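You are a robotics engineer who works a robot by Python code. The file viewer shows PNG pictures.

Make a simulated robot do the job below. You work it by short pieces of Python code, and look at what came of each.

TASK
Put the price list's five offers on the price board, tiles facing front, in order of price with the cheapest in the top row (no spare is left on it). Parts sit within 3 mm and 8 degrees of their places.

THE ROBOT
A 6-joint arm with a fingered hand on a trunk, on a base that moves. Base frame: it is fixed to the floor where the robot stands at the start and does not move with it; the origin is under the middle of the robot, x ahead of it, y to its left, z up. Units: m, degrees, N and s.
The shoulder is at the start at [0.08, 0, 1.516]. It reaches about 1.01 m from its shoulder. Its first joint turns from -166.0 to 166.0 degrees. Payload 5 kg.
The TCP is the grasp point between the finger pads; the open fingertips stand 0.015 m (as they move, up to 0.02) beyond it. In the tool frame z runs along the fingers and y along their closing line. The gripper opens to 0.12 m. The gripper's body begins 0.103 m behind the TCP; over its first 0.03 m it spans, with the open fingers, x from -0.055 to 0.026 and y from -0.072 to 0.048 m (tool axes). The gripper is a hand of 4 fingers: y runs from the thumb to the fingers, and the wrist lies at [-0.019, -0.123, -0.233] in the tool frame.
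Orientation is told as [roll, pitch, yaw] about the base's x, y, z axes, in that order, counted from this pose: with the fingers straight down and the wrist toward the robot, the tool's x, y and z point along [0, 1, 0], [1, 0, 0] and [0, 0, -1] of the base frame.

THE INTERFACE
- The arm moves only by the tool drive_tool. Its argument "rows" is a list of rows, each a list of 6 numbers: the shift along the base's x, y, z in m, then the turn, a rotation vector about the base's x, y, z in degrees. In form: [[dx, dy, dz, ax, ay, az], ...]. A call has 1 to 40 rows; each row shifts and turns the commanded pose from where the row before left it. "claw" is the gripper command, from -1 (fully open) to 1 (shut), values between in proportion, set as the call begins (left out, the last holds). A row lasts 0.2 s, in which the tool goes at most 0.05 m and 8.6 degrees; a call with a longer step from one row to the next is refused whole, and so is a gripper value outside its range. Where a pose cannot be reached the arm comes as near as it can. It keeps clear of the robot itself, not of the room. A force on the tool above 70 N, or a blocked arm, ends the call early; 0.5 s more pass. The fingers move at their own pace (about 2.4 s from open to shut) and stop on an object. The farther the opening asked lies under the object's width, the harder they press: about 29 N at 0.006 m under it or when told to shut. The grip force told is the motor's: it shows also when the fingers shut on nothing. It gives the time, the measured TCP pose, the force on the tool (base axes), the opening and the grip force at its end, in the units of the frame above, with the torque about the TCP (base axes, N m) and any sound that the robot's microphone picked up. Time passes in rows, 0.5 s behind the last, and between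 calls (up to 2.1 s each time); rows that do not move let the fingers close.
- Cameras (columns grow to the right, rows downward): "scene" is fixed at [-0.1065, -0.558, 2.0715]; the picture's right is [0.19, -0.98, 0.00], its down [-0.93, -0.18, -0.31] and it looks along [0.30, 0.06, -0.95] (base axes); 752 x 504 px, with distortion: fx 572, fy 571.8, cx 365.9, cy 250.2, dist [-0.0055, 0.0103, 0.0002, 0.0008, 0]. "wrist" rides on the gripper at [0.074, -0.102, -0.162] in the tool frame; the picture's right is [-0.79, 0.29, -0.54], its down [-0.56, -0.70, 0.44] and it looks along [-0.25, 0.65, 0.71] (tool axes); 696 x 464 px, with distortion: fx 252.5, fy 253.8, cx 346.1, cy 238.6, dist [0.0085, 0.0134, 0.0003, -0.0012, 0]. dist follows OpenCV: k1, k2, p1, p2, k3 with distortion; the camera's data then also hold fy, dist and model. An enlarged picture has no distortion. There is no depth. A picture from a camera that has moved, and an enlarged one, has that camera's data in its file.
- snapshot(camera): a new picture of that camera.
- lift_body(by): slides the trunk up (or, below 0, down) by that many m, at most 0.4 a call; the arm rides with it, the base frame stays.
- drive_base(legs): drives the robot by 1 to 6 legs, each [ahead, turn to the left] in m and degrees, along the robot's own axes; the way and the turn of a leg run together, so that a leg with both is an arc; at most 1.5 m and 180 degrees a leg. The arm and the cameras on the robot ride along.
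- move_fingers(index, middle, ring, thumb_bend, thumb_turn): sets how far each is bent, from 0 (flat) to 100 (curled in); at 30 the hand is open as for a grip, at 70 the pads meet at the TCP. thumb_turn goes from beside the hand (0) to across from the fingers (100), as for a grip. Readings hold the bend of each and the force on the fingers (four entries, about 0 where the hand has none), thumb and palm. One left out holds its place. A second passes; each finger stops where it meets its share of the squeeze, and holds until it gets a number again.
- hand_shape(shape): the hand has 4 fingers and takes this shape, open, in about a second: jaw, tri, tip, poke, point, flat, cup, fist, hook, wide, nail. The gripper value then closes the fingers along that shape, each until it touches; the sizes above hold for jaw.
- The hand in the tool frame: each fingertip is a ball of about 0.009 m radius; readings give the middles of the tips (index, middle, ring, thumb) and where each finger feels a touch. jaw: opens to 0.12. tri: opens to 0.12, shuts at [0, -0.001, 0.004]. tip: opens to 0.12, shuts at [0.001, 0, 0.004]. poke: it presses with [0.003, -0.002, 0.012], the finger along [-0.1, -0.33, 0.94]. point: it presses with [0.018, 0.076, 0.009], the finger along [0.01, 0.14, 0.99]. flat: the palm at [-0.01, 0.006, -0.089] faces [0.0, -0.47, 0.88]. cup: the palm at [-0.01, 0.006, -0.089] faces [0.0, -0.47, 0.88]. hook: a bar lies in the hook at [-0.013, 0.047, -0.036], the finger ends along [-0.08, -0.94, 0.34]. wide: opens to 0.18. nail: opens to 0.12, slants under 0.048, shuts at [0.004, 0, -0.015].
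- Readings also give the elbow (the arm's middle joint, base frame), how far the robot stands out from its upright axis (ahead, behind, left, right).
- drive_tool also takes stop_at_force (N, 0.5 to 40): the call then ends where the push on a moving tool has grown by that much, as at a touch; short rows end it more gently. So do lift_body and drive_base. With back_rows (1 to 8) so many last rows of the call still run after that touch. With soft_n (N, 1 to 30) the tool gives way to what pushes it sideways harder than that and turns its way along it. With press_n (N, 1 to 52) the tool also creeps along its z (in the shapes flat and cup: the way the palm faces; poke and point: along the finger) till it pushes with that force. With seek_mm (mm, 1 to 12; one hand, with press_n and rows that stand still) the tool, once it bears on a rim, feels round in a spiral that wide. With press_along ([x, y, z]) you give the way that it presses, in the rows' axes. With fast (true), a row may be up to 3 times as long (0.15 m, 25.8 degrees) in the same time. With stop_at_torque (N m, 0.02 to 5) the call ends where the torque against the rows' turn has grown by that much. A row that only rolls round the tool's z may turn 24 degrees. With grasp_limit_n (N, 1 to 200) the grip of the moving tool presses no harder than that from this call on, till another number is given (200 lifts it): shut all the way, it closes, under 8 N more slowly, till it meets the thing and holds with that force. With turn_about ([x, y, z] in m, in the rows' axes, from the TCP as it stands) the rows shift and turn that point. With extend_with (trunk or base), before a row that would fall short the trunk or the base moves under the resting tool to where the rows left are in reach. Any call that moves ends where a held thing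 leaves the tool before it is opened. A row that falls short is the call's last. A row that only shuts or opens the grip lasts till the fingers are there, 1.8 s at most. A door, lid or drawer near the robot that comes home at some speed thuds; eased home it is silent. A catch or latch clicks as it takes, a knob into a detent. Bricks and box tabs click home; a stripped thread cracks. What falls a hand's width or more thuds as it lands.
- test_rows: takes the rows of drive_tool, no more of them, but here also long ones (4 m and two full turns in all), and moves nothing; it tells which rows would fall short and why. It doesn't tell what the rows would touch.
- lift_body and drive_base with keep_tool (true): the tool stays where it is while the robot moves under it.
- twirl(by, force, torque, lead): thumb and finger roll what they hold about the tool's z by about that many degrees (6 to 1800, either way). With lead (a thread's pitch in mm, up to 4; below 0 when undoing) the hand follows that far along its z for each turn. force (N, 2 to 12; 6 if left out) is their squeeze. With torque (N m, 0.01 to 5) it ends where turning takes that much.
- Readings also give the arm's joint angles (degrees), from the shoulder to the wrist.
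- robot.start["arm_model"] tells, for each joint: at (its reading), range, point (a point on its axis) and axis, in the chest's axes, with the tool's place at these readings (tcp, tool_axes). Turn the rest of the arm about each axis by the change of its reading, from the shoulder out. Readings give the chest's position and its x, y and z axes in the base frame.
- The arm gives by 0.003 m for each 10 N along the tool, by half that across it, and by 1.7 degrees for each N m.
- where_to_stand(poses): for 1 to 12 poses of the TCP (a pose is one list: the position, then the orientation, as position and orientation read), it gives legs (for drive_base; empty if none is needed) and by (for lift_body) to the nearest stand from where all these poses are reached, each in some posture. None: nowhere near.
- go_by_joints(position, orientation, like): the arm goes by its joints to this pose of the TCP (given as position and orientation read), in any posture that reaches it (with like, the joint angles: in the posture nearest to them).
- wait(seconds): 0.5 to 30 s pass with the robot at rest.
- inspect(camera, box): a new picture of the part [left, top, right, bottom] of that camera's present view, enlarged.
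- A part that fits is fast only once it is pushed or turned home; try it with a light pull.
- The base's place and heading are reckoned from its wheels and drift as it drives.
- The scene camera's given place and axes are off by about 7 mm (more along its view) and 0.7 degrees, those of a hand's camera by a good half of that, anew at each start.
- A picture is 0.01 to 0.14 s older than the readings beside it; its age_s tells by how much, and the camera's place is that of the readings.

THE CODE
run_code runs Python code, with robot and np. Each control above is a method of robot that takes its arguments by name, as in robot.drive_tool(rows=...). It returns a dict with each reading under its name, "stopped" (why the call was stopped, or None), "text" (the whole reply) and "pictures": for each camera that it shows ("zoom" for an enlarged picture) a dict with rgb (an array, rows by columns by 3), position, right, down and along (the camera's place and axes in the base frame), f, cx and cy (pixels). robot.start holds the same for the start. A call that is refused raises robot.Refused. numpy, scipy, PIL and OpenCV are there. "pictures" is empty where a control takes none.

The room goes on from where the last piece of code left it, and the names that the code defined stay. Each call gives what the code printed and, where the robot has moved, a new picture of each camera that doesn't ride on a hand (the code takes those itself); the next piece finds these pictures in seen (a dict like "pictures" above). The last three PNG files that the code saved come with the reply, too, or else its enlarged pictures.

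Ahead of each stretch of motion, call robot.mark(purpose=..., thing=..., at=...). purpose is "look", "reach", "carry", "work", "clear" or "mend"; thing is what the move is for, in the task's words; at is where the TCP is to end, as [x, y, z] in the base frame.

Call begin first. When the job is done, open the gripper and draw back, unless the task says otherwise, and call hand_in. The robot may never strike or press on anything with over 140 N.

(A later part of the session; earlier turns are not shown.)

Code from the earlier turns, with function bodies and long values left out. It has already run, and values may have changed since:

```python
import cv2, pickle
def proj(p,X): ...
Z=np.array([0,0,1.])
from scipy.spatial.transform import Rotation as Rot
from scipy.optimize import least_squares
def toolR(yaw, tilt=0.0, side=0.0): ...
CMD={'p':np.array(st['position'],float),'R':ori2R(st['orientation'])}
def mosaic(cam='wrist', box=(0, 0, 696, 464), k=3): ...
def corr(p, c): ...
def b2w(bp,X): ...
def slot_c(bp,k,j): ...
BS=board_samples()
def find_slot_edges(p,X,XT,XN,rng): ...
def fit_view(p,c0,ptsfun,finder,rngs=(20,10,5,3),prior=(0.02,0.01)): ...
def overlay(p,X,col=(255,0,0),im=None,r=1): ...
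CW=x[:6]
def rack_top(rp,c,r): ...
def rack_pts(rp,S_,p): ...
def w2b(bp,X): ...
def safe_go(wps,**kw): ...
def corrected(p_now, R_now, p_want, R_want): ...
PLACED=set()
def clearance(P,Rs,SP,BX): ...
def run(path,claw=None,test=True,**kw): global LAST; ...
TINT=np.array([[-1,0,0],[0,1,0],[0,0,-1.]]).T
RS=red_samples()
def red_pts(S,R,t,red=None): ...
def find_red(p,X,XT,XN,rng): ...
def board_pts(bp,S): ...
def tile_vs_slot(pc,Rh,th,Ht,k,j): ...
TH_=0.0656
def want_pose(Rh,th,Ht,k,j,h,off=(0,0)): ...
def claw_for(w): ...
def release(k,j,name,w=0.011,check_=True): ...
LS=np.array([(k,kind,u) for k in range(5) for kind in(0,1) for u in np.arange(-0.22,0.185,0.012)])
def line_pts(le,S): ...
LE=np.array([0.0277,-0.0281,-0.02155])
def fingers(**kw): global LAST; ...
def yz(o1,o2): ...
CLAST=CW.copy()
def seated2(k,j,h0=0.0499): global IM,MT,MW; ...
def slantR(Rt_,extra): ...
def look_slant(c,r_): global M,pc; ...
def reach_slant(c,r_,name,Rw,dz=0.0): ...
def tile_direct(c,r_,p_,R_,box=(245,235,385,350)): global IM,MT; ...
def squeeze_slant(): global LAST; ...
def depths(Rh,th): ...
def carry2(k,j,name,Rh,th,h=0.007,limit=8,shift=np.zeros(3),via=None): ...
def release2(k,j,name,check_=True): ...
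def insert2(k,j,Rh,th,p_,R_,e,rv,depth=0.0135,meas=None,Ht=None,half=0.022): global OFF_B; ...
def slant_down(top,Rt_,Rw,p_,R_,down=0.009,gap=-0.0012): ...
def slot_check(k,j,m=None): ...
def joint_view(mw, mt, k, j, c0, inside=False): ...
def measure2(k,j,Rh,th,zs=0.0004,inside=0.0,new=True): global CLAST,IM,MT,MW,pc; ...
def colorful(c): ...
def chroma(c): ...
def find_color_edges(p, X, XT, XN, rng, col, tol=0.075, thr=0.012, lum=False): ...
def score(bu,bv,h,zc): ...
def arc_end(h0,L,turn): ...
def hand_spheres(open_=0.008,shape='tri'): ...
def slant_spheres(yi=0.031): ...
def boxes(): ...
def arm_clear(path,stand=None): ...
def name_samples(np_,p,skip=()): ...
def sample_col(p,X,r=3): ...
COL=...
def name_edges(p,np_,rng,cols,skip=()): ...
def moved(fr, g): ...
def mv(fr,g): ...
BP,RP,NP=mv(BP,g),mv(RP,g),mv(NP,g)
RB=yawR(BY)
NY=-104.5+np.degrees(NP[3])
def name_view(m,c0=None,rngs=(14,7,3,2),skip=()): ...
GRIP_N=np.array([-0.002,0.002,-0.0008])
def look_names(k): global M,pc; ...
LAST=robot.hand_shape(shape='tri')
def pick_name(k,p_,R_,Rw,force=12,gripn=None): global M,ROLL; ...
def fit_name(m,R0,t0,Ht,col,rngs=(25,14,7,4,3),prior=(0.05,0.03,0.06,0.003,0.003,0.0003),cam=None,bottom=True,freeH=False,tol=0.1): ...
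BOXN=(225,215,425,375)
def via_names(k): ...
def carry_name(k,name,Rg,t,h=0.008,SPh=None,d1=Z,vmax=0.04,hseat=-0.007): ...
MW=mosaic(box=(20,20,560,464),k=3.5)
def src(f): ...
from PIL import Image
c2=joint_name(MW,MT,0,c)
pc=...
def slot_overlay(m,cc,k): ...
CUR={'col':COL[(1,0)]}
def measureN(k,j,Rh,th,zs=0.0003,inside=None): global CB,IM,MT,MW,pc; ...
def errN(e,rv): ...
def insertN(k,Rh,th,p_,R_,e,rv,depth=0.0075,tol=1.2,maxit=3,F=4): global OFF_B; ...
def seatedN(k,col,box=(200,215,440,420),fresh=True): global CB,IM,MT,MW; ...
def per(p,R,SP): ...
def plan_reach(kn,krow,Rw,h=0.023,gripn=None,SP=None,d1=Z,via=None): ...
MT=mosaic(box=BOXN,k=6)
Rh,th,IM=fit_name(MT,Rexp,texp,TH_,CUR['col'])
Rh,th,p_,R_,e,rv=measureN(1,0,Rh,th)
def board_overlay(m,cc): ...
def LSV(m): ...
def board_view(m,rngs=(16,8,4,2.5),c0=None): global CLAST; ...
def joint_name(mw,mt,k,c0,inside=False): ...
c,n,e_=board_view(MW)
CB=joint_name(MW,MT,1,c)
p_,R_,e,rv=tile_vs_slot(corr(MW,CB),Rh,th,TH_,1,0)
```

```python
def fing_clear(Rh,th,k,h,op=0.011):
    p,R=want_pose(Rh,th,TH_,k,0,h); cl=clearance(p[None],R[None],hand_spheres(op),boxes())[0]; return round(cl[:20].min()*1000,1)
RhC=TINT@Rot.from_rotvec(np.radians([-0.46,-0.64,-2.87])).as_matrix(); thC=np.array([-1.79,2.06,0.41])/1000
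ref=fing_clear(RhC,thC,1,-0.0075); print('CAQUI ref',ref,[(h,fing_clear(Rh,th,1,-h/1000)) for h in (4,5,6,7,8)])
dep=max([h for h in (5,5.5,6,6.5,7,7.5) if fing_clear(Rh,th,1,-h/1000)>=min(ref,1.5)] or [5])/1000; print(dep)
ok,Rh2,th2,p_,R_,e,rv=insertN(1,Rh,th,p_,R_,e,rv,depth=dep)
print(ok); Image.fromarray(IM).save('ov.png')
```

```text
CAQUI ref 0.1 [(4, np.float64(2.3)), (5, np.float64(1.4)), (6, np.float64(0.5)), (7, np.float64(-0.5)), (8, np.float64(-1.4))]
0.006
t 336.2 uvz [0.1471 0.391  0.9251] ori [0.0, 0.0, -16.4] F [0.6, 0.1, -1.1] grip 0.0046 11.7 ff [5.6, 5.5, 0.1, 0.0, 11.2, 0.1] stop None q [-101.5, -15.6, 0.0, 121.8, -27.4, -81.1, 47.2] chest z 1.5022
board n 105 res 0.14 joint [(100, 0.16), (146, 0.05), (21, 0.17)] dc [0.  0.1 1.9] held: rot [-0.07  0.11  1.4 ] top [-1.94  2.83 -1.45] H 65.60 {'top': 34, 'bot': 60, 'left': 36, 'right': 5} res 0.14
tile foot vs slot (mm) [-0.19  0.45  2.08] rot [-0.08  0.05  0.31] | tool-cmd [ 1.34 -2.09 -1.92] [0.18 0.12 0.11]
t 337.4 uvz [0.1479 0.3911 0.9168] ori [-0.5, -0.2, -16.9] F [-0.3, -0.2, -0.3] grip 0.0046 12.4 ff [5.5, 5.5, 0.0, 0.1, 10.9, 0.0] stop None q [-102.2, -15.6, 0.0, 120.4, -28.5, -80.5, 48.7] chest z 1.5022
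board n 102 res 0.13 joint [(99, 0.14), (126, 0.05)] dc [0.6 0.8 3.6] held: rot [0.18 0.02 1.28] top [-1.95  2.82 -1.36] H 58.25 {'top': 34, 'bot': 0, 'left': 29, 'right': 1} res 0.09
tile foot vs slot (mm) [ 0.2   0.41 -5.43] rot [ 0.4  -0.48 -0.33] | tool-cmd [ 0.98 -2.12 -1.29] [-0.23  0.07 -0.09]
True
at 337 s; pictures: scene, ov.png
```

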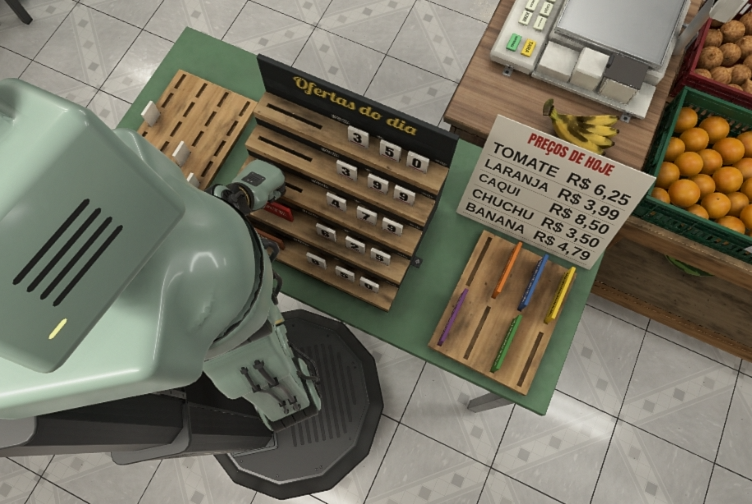

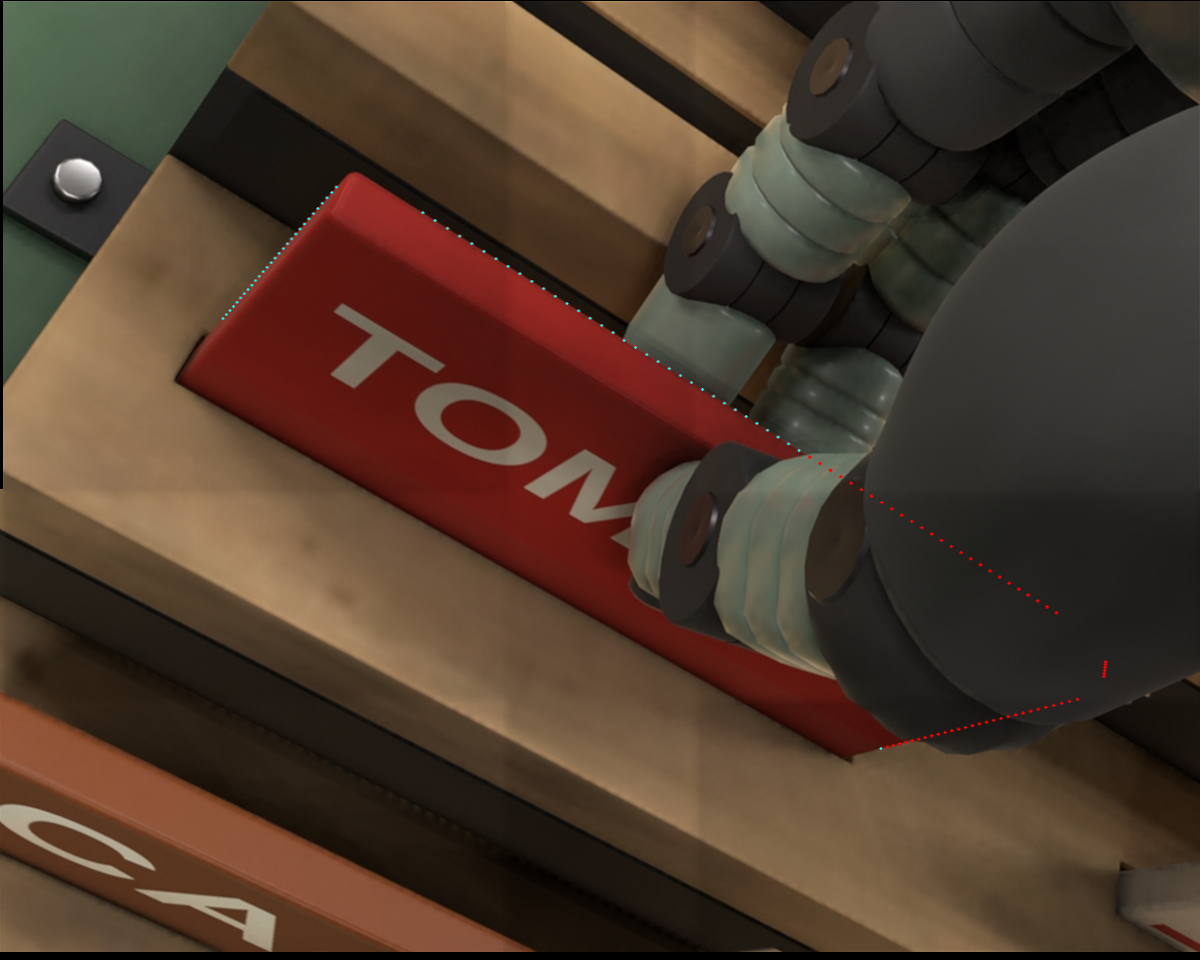

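```python
release(1,0,'TOMATE name tile',check_=False)
d,rv=seatedN(1,COL[(0,1)]); Image.fromarray(IM).save('ov.png')
Rw=toolR(NY-0.5,1.5,0); kn=(3,1)
path=plan_reach(kn,1,Rw)
```

```text
t 339.2 uvz [0.1477 0.3899 0.9368] ori [-0.5, -0.2, -16.9] F [-0.6, -1.2, -0.4] grip 0.0099 0.0 ff [0.0, 0.1, 0.0, 0.1, 0.0, 0.1] stop None q [-102.3, -15.4, 0.0, 123.5, -28.3, -83.4, 47.3] chest z 1.5021
board n 98 res 0.15 joint [(99, 0.15), (145, 0.04)] dc [0.7 0.1 1.2] held: rot [-143.63  108.4     0.07] top [ 342.74 -244.08  904.39] H 47.00 {'top': 32, 'bot': 0, 'left': 29, 'right': 12} res 0.08
seated name: top vs slot (mm) [ 0.59  0.54 49.09] rot [ 0.02 -0.07 -0.41]
plan: len 0.73 worst short 0.0001 J2min -16 J6max 100.8 J1 -103..-13 Dmax 0.654 zmax 1.009
bad 0.0001 rows 22 arm 0.150
0 [0.148 0.39  0.941] fingers 19 body 69 cam 207
1 [0.156 0.391 0.95 ] fingers 23 body 76 cam 213
2 [0.175 0.394 0.962] fingers 29 body 83 cam 218
3 [0.205 0.399 0.974] fingers 36 body 79 cam 225
4 [0.243 0.405 0.986] fingers 23 body 73 cam 225
5 [0.284 0.412 0.998] fingers 22 body 71 cam 214
6 [0.326 0.418 1.006] fingers 29 body 75 cam 191
7 [0.368 0.424 1.009] fingers 26 body 74 cam 170
8 [0.411 0.43  1.008] fingers 22 body 71 cam 150
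9 [0.454 0.435 1.002] fingers 26 body 65 cam 132
10 [0.496 0.439 0.993] fingers 26 body 75 cam 115
11 [0.537 0.444 0.983] fingers 39 body 85 cam 99
12 [0.578 0.45  0.97 ] fingers 59 body 102 cam 82
13 [0.619 0.456 0.957] fingers 87 body 114 cam 65
14 [0.66  0.462 0.944] fingers 80 body 124 cam 57
15 [0.7   0.469 0.931] fingers 67 body 121 cam 73
16 [0.74  0.475 0.917] fingers 52 body 129 cam 105
17 [0.775 0.481 0.906] fingers 41 body 122 cam 138
18 [0.801 0.485 0.895] fingers 30 body 110 cam 156
19 [0.818 0.487 0.885] fingers 22 body 100 cam 145
20 [0.827 0.489 0.877] fingers 18 body 93 cam 137
21 [0.828 0.489 0.871] fingers 13 body 88 cam 133
every row is in reach
at 339 s; pictures: scene, ov.png
```

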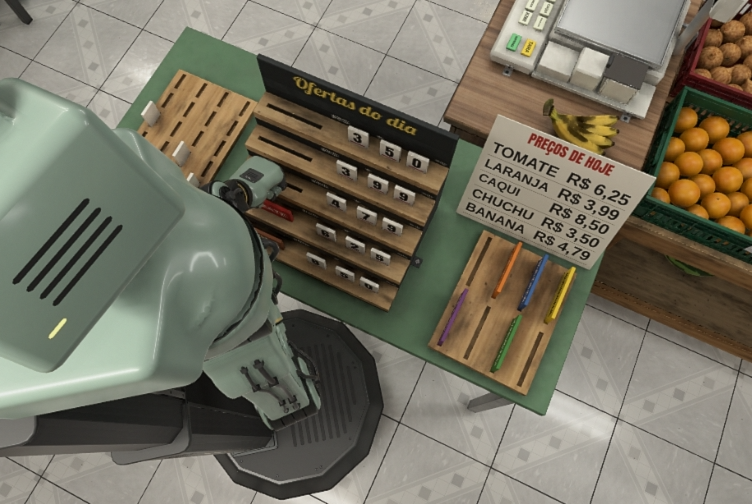

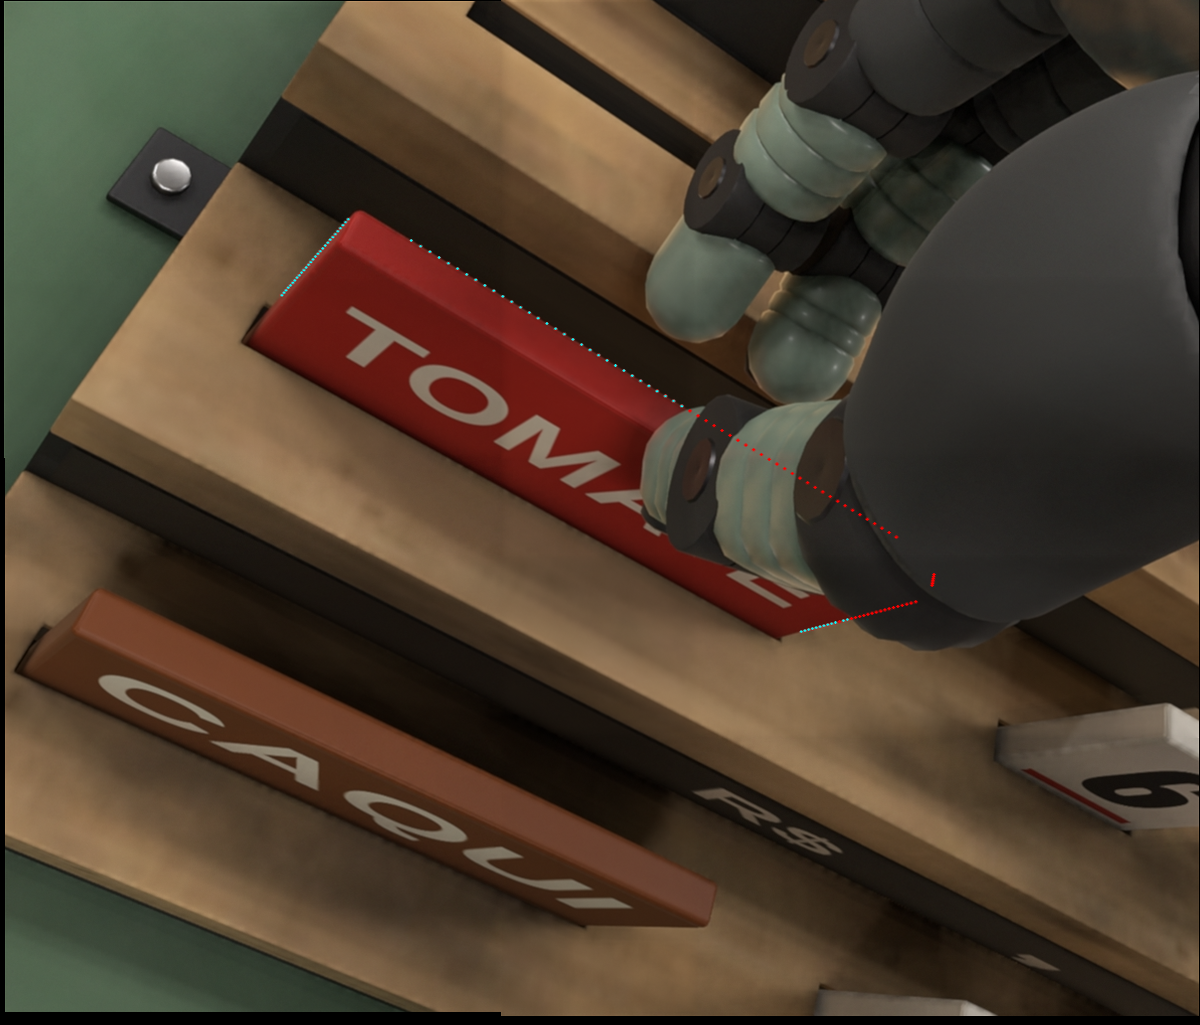

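```python
robot.mark(purpose='reach',thing='BANANA name tile',at=[float(x) for x in rack_top(NP,*kn)-Rw@GRIP_N])
r=run(path,claw=claw_for(0.028))
p_,R_,n,e=look_names(kn)
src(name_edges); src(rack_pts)
S_,mm,nn=name_edges(pc,NP,3,COL,()); im=overlay(pc,rack_pts(NP,S_,pc)[0])
Image.fromarray(im).resize((1250,1010)).save('mw.png')
```

```text
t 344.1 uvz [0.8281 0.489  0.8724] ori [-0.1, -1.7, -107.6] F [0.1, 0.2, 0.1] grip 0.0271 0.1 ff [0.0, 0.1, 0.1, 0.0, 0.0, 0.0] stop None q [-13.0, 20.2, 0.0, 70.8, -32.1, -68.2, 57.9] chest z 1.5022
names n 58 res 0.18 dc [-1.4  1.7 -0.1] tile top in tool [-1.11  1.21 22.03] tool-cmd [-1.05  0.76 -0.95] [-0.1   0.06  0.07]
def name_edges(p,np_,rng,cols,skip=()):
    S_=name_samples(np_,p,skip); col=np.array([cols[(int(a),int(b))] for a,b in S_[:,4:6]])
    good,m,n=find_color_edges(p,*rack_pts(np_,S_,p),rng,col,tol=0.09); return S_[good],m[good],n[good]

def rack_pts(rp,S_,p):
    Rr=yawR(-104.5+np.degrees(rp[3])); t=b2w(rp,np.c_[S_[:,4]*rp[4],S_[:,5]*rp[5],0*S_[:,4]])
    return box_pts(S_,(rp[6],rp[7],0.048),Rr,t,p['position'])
at 344 s; pictures: scene, mw.png
```

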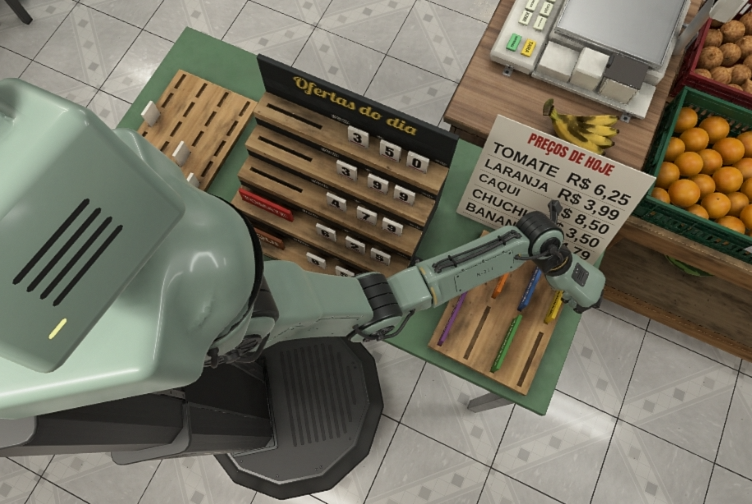

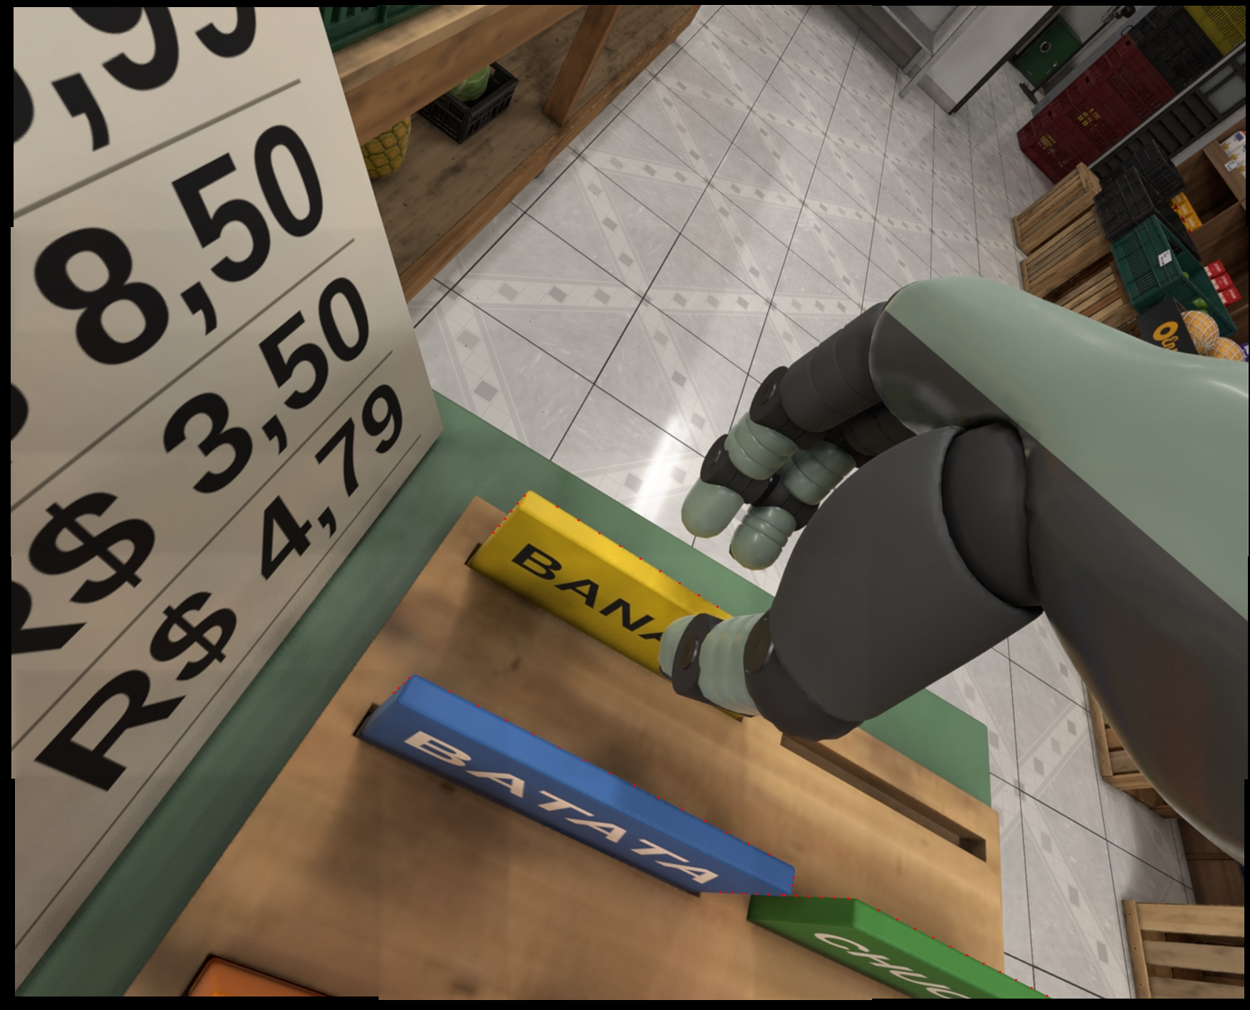

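```python
Rg,t=pick_name(kn,p_,R_,Rw)
CUR['col']=COL[kn]
a=np.degrees(Rot.from_matrix(TINT.T@Rg).as_rotvec())
assert abs(t[1]-0.002)<0.003 and LAST['finger forces'][4]>8
Rexp=TINT@Rot.from_rotvec(np.radians([a[0]*0.6,a[1],a[2]-1])).as_matrix(); texp=np.array([t[0],0.0026,t[2]+0.0004])
r=carry_name(2,'BANANA name tile',Rexp,texp,h=0.008)
print(r['finger forces'],r['fingertips'])
MT=mosaic(box=BOXN,k=6)
Rh,th,IM=fit_name(MT,Rexp,texp,TH_,CUR['col'])
Rh,th,p_,R_,e,rv=measureN(2,0,Rh,th)
Image.fromarray(IM).save('ov.png'); Image.fromarray(slot_overlay(MT,CB,2)).save('ov3.png')
```

```text
t 345.4 uvz [0.8283 0.4898 0.8488] ori [-0.1, -1.9, -107.7] F [1.0, -0.3, 0.6] grip 0.0271 0.0 ff [0.0, 0.0, 0.0, 0.0, 0.0, 0.0] stop None q [-13.1, 20.7, 0.0, 66.2, -33.1, -64.8, 60.4] chest z 1.5022
t 347.1 uvz [0.8285 0.4897 0.8485] ori [-0.2, -1.8, -107.7] F [-0.3, 0.5, 0.5] grip 0.0022 12.5 ff [7.5, 4.6, 0.0, 0.1, 11.8, 0.1] stop None q [-13.1, 20.8, 0.0, 66.1, -33.1, -64.7, 60.5] chest z 1.5021
  bend [69.0, 70.0, 97.0, 68.0, 100.0] tips [[0.0116, 0.0093, 0.005], [-0.0123, 0.0106, 0.0045], [-0.0323, -0.0083, -0.0697], [-0.0002, -0.0129, 0.0029]]
at grip: n 42 res 0.18 top in tool [-2.07  2.13 -1.2 ] rot [-1.69  0.    0.39]
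plan: len 0.77 worst short 0.0001 J2min -13 J6max 103.2 J1 -94..-13 Dmax 0.660 zmax 1.051
arm clearance 0.151
t 352.6 uvz [0.1493 0.4471 0.9804] ori [-0.2, -1.0, -14.9] F [0.2, -0.2, -1.1] grip 0.0014 12.1 ff [7.4, 4.8, 0.0, 0.0, 12.4, 0.0] stop None q [-93.5, -8.3, 0.0, 125.0, -23.3, -86.1, 34.8] chest z 1.5021
[7.4, 4.8, 0.0, 0.0, 12.4, 0.0] [[0.0109, 0.0071, 0.0051], [-0.0123, 0.0106, 0.0045], [-0.0333, -0.0044, -0.0779], [-0.0008, -0.0128, 0.0035]]
held: rot [-1.89 -1.05  4.74] top [-2.33  0.72 -0.19] H 65.60 {'top': 33, 'bot': 57, 'left': 36, 'right': 7} res 0.15
board n 70 res 0.16 joint [(63, 0.3), (184, 0.05), (23, 0.35)] dc [0.2 0.2 2.2] held: rot [-1.92 -1.07  4.72] top [-2.34  0.83 -0.01] H 65.60 {'top': 34, 'bot': 57, 'left': 36, 'right': 7} res 0.14
tile foot vs slot (mm) [ 2.43 -2.82  6.85] rot [-1.02 -1.3   5.09] | tool-cmd [ 1.95 -2.06 -2.28] [-0.15  0.15 -0.23]
at 353 s; pictures: scene, ov.png, ov3.png
```

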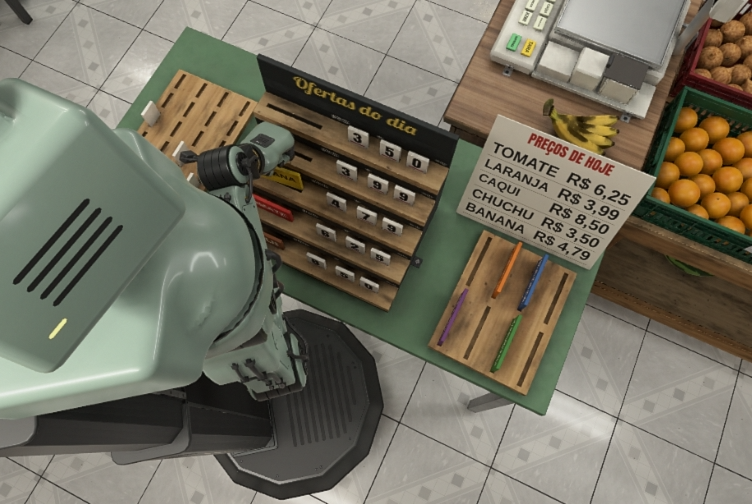

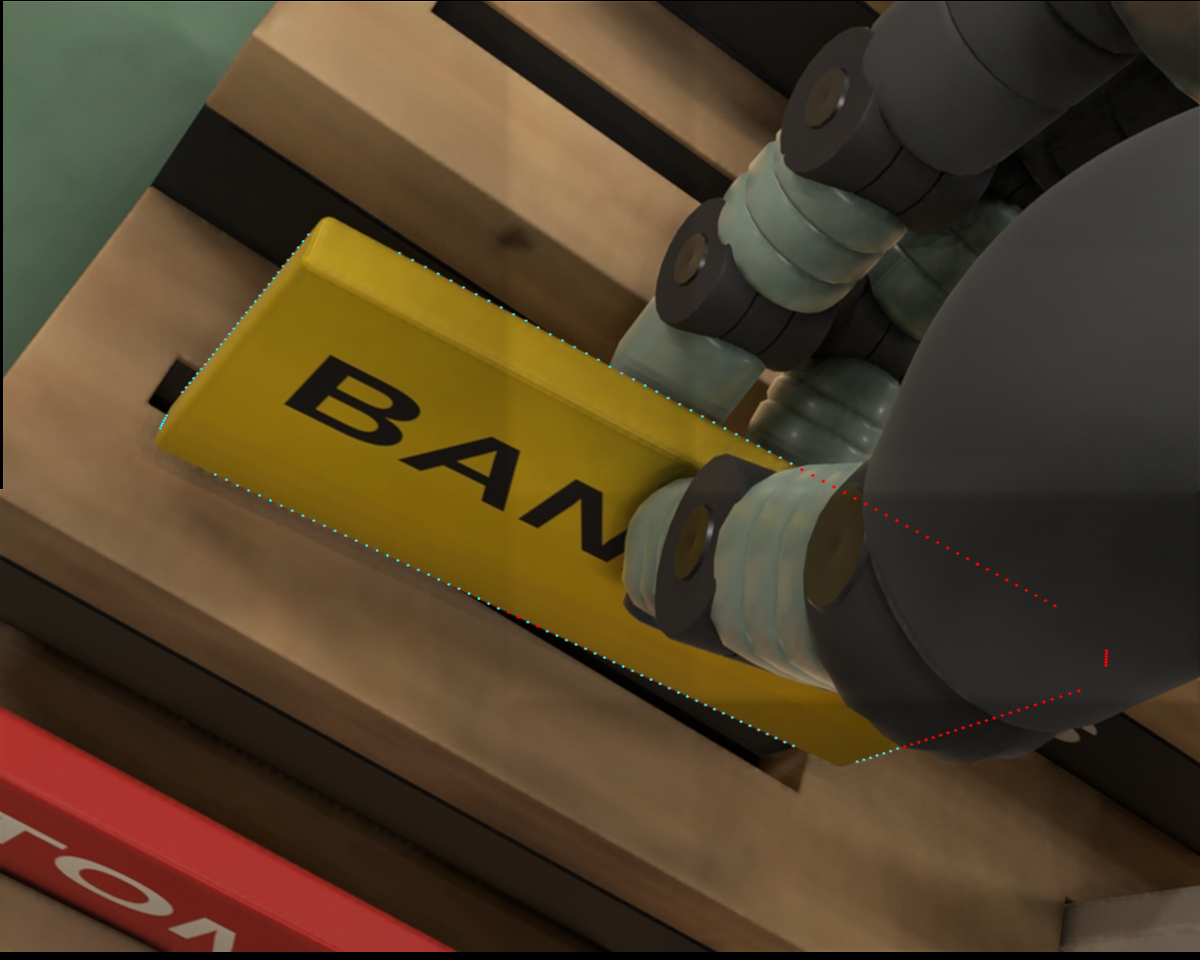

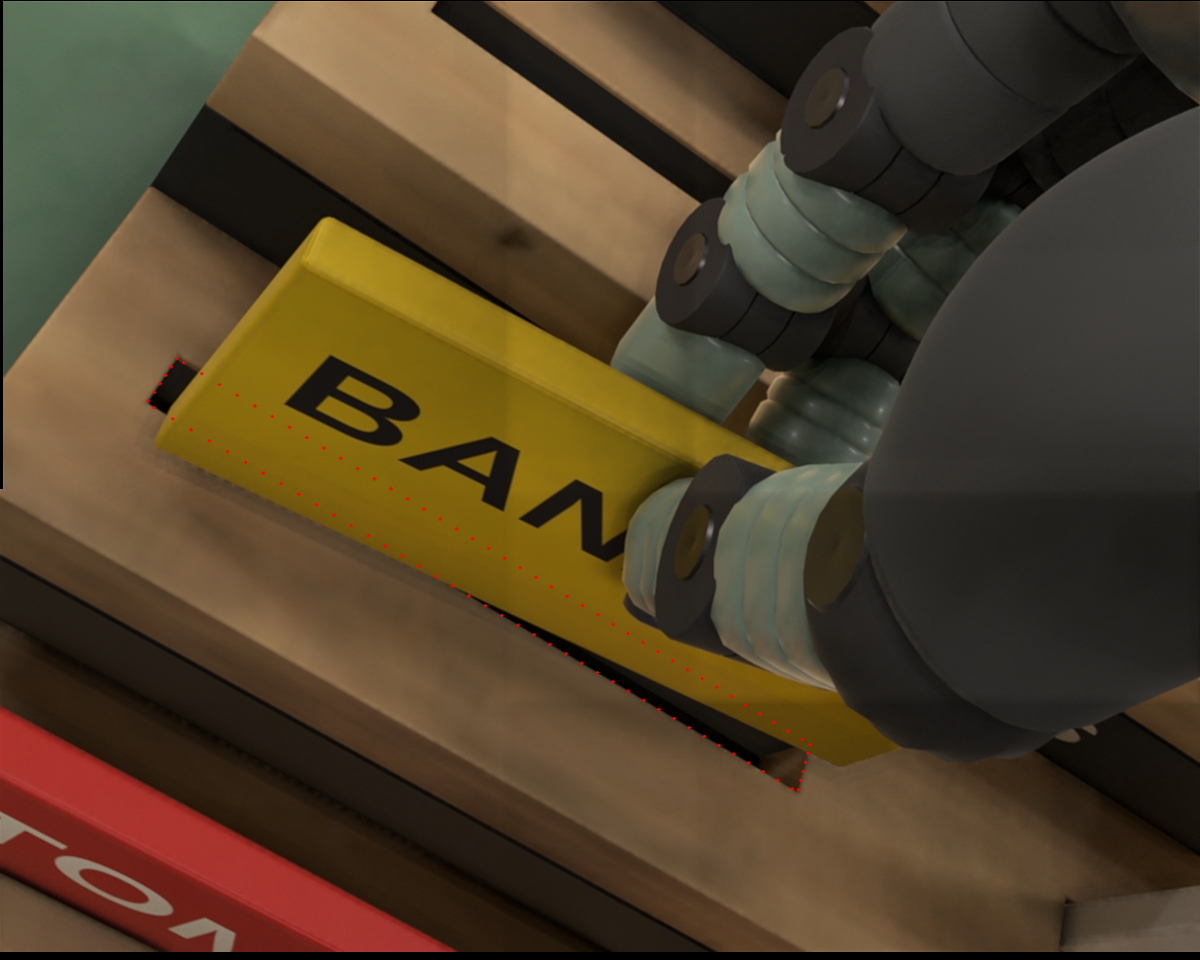

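```python
print([(h,fing_clear(Rh,th,2,-h/1000)) for h in (4,5,6,7,8)])
safe_go([corrected(p_,R_,*want_pose(Rh,th,TH_,2,0,0.0028))],step=0.008,nmin=3)
Rh,th,p_,R_,e,rv=measureN(2,0,Rh,th)
Image.fromarray(IM).save('ov.png'); Image.fromarray(slot_overlay(MT,CB,2)).save('ov3.png')
```

```text
[(4, np.float64(2.6)), (5, np.float64(1.9)), (6, np.float64(1.2)), (7, np.float64(0.5)), (8, np.float64(-0.1))]
t 353.6 uvz [0.1472 0.4489 0.9773] ori [1.4, -2.1, -19.8] F [-0.4, 0.0, -0.6] grip 0.0014 12.3 ff [7.4, 4.9, 0.0, 0.0, 12.3, 0.0] stop None q [-95.2, -8.5, 0.0, 123.8, -26.3, -85.7, 41.7] chest z 1.5021
board n 58 res 0.15 joint [(58, 0.2), (134, 0.06), (9, 0.46)] dc [-0.   0.6  2.1] held: rot [-2.01 -1.1   4.79] top [-2.32  0.86  0.01] H 65.60 {'top': 34, 'bot': 32, 'left': 36, 'right': 7} res 0.10
tile foot vs slot (mm) [-2.18 -0.09  2.34] rot [0.19 0.21 0.3 ] | tool-cmd [ 0.03 -2.37 -2.72] [ 0.03 -0.17 -0.  ]
at 354 s; pictures: scene, ov.png, ov3.png
```

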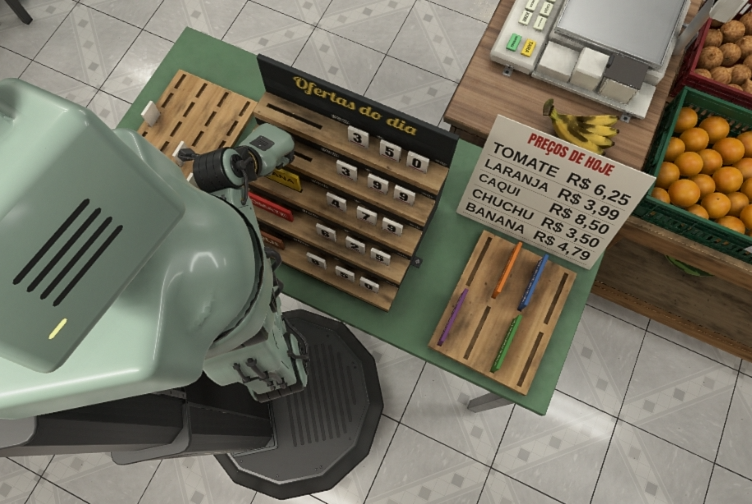

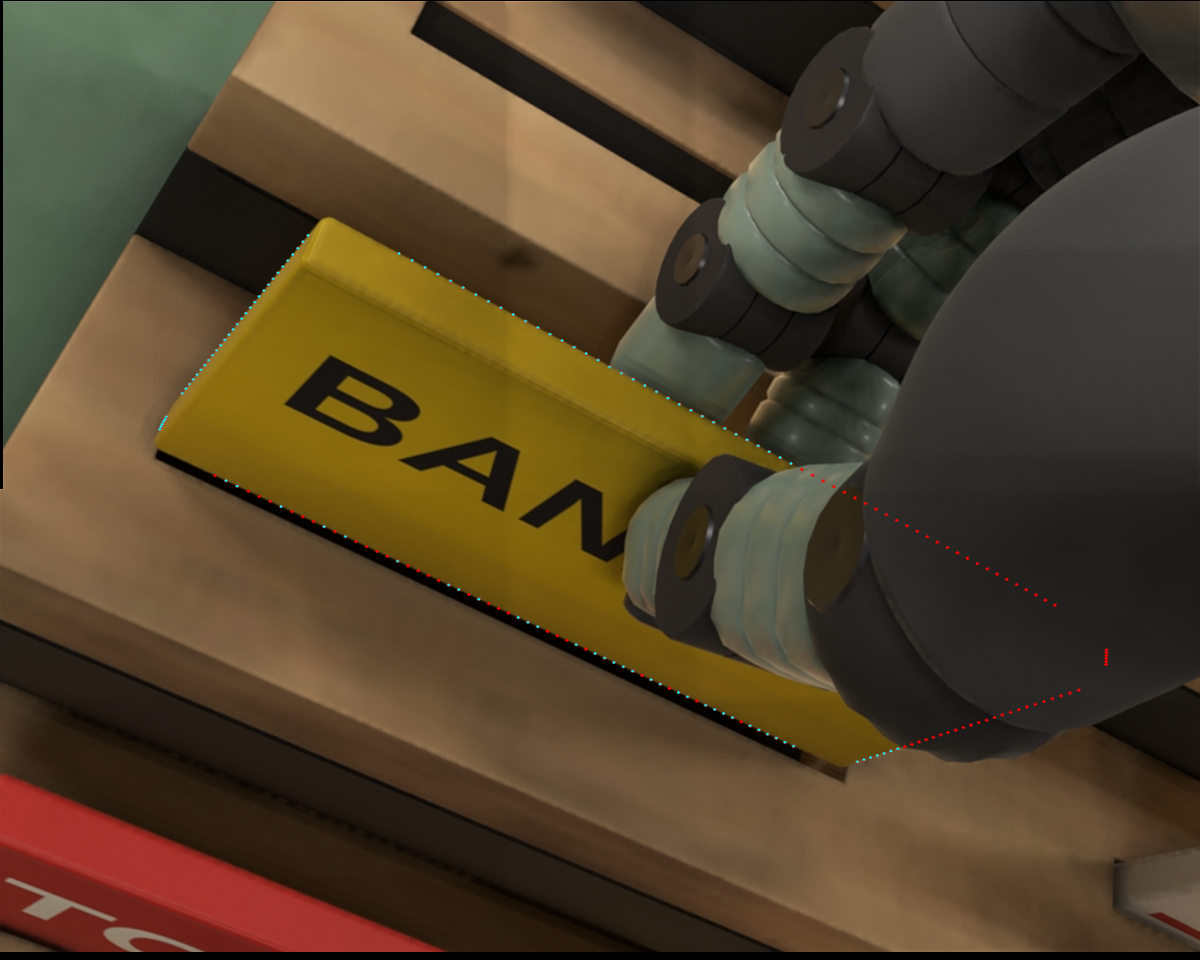

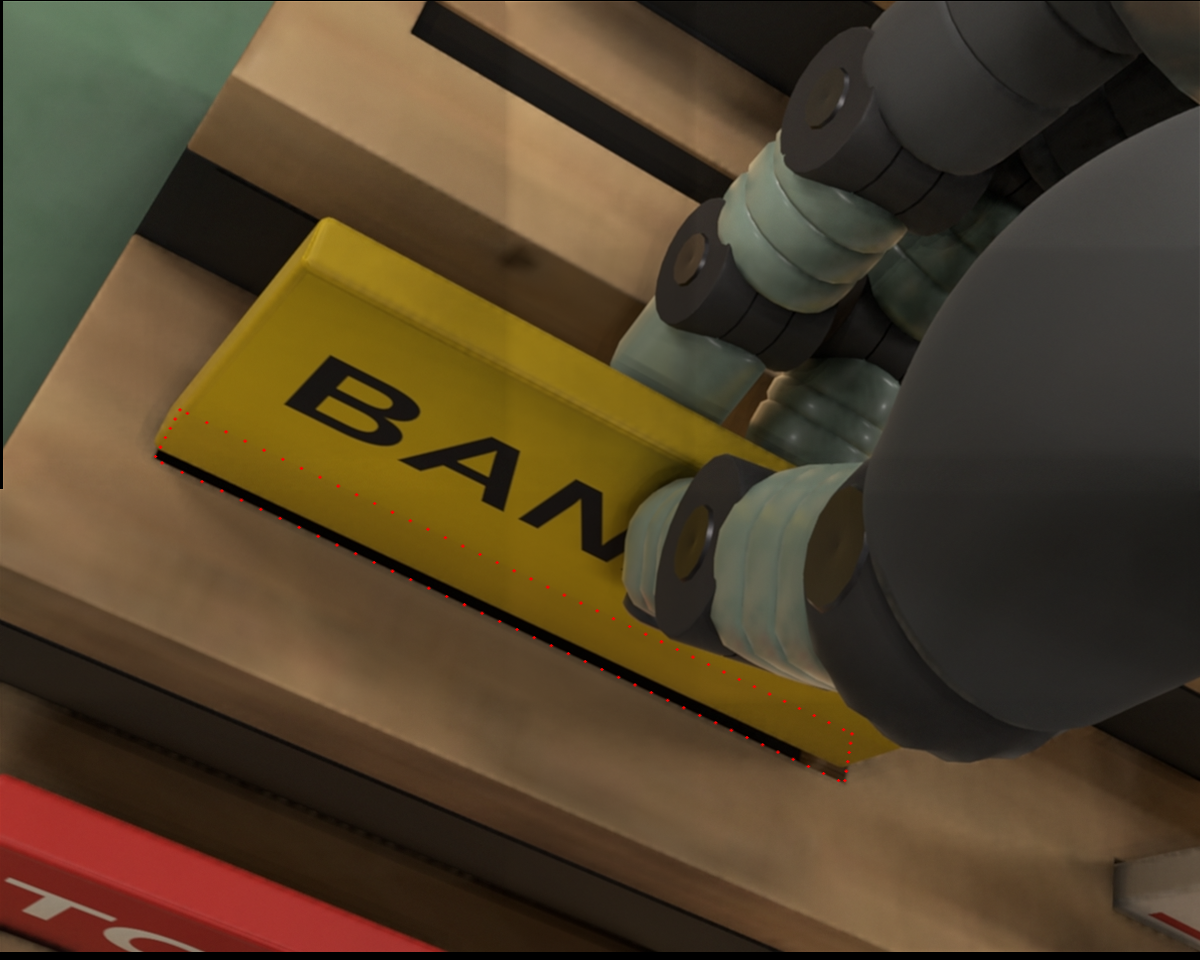

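```python
ok,Rh2,th2,p_,R_,e,rv=insertN(2,Rh,th,p_,R_,e,rv,depth=0.007)
print(ok); Image.fromarray(IM).save('ov.png')
```

```text
t 354.1 uvz [0.149  0.4503 0.9761] ori [1.3, -2.1, -20.3] F [0.4, 0.2, 0.0] grip 0.0014 11.6 ff [7.5, 4.9, 0.0, 0.1, 12.3, 0.1] stop None q [-95.1, -8.5, 0.0, 123.7, -26.5, -85.8, 42.0] chest z 1.5022
board n 66 res 0.17 joint [(65, 0.17), (131, 0.05), (18, 0.23)] dc [-0.5 -0.4  0.3] held: rot [-1.99 -1.13  4.78] top [-2.31  0.86  0.03] H 65.60 {'top': 34, 'bot': 57, 'left': 36, 'right': 7} res 0.08
tile foot vs slot (mm) [-0.76  0.67  2.13] rot [ 0.17  0.16 -0.22] | tool-cmd [-0.54 -1.89 -2.77] [ 0.17 -0.36 -0.2 ]
t 355.3 uvz [0.15   0.4484 0.9673] ori [1.1, -1.6, -20.4] F [0.0, -3.1, 3.5] grip 0.0021 12.7 ff [8.7, 3.8, 0.1, 0.0, 12.4, 0.0] stop None q [-94.8, -8.8, 0.0, 122.6, -26.3, -85.0, 42.2] chest z 1.5022
board n 72 res 0.25 joint [(67, 0.16), (122, 0.05)] dc [0.3 0.7 0.4] held: rot [-1.16  2.03  5.37] top [-3.35  0.84 -0.11] H 57.59 {'top': 34, 'bot': 0, 'left': 29, 'right': 3} res 0.10
tile foot vs slot (mm) [-0.63  0.35 -5.79] rot [0.64 3.01 0.37] | tool-cmd [ 1.25 -2.17 -1.77] [ 0.17 -0.02 -0.46]
True
at 355 s; pictures: scene, ov.png
```

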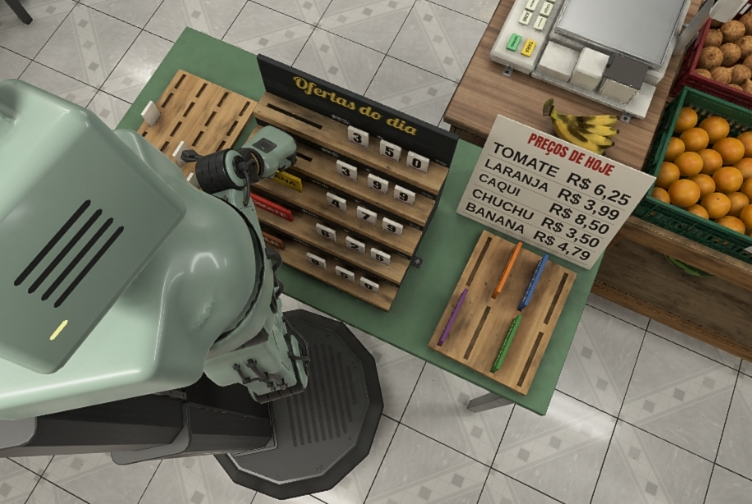

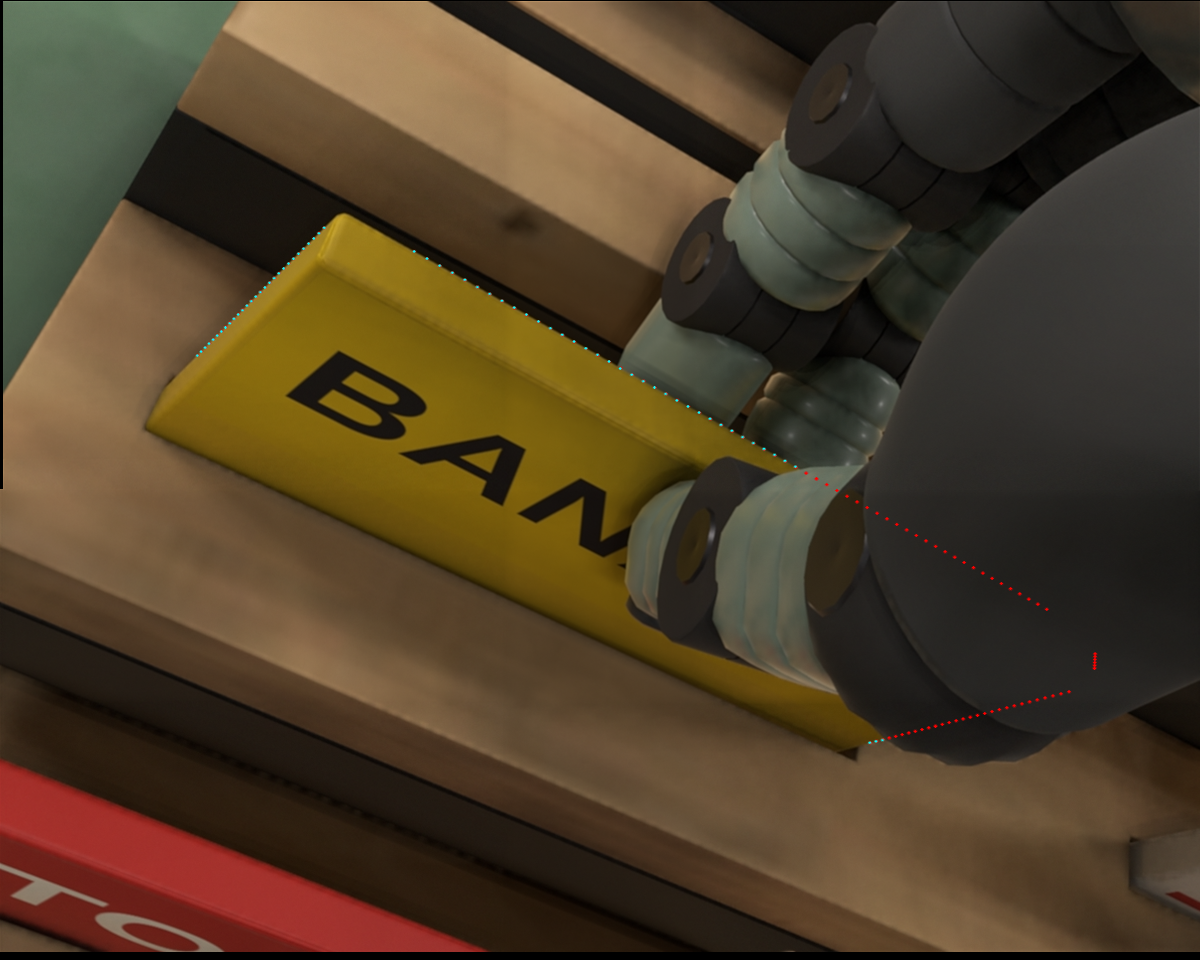

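```python
a=MT['rgb']
L=cv2.resize(a[340:480,110:270],None,fx=5,fy=5,interpolation=cv2.INTER_CUBIC); R_2=cv2.resize(a[680:820,770:930],None,fx=5,fy=5,interpolation=cv2.INTER_CUBIC)
im=np.hstack([L,R_2]).astype(float); im=(255*(im/255)**0.7).astype(np.uint8); Image.fromarray(im).save('ends.png')
print(LAST['text'][:900])
```

```text
clock: 355.3
position: [0.3966, -0.2575, 0.9673]
orientation: [1.1, -1.6, -20.4]
force: [0.0, -3.1, 3.5]
moment: [0.02, 0.0, -0.06]
grip_width: 0.0021
finger_force: 12.7
shape: tri
bend: [70.0, 69.0, 100.0, 68.0, 100.0]
finger forces: [8.7, 3.8, 0.1, 0.0, 12.4, 0.0]
fingertips: [[0.0103, 0.0079, 0.0047], [-0.0115, 0.0103, 0.0052], [-0.0333, -0.0044, -0.0779], [-0.0008, -0.0128, 0.0035]]
touch: [[0.0099, 0.001, 0.005], [-0.0121, 0.0034, 0.0033], -, [0.0, -0.0064, 0.0046]]
joint angles: [-94.8, -8.8, 0.0, 122.6, -26.3, -85.0, 42.2]
elbow: [-0.0246, -0.3788, 1.0941]
joints allow a turn about the tool's z of: [50.0, -120.0]
trunk travel left (down, up): [-0.782, 0.058]
robot x, y, heading: [-0.0309, -0.2905, -68.7]
stands out: [0.296, 0.296, 0.462, 0.338]
chest position: [-0.0329, -0.2938, 1.5022]
chest axes: [[0.3612, -0.9325, -0.0003], [0.9325, 0.3612, 0.0004], [-0.0003, -0.0004, 1.0]]
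at 355 s; pictures: ends.png
```

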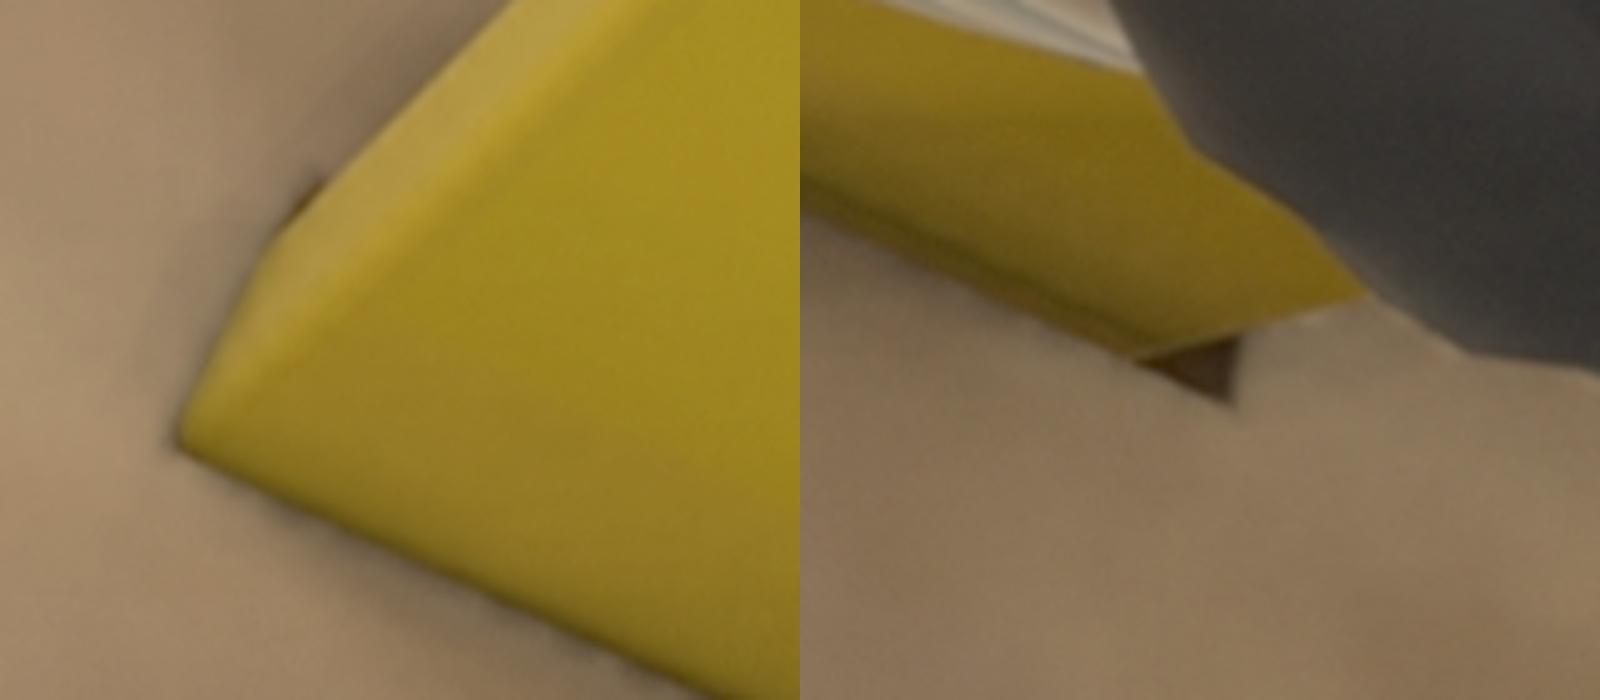

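```python
robot.mark(purpose='mend',thing='BANANA name tile',at=[float(x) for x in CMD['p']])
Ub=RB[:,0]; p0=CMD['p']
r=run([(p0+Z*0.0012+Ub*0.0006,CMD['R']),(p0+Z*0.002+Ub*0.0022,CMD['R'])])
Rh3,th3,p_,R_,e,rv=measureN(2,0,Rh2,th2,0.0003,inside=True)
def ends():
    a=MT['rgb']
    L=cv2.resize(a[340:480,110:270],None,fx=5,fy=5,interpolation=cv2.INTER_CUBIC); R_2=cv2.resize(a[680:820,770:930],None,fx=5,fy=5,interpolation=cv2.INTER_CUBIC)
    im=np.hstack([L,R_2]).astype(float); im=(255*(im/255)**0.7).astype(np.uint8); Image.fromarray(im).save('ends.png')
ends(); Image.fromarray(IM).save('ov.png')
```

```text
t 356.0 uvz [0.1502 0.4492 0.9686] ori [1.1, -1.6, -20.3] F [0.4, 0.8, -0.6] grip 0.0021 11.8 ff [8.2, 4.0, 0.1, 0.1, 11.9, 0.0] stop None q [-94.6, -8.9, 0.0, 123.1, -26.2, -85.1, 42.0] chest z 1.5021
board n 63 res 0.17 joint [(60, 0.17), (120, 0.05)] dc [-0.2 -0.1  1.6] held: rot [-0.63  1.03  5.33] top [-2.93  0.66 -0.1 ] H 58.94 {'top': 34, 'bot': 0, 'left': 29, 'right': 2} res 0.08
tile foot vs slot (mm) [ 0.69  0.45 -4.61] rot [1.08 2.03 0.36] | tool-cmd [-0.33 -2.4  -2.54] [ 0.21  0.01 -0.41]
at 356 s; pictures: scene, ends.png, ov.png
```

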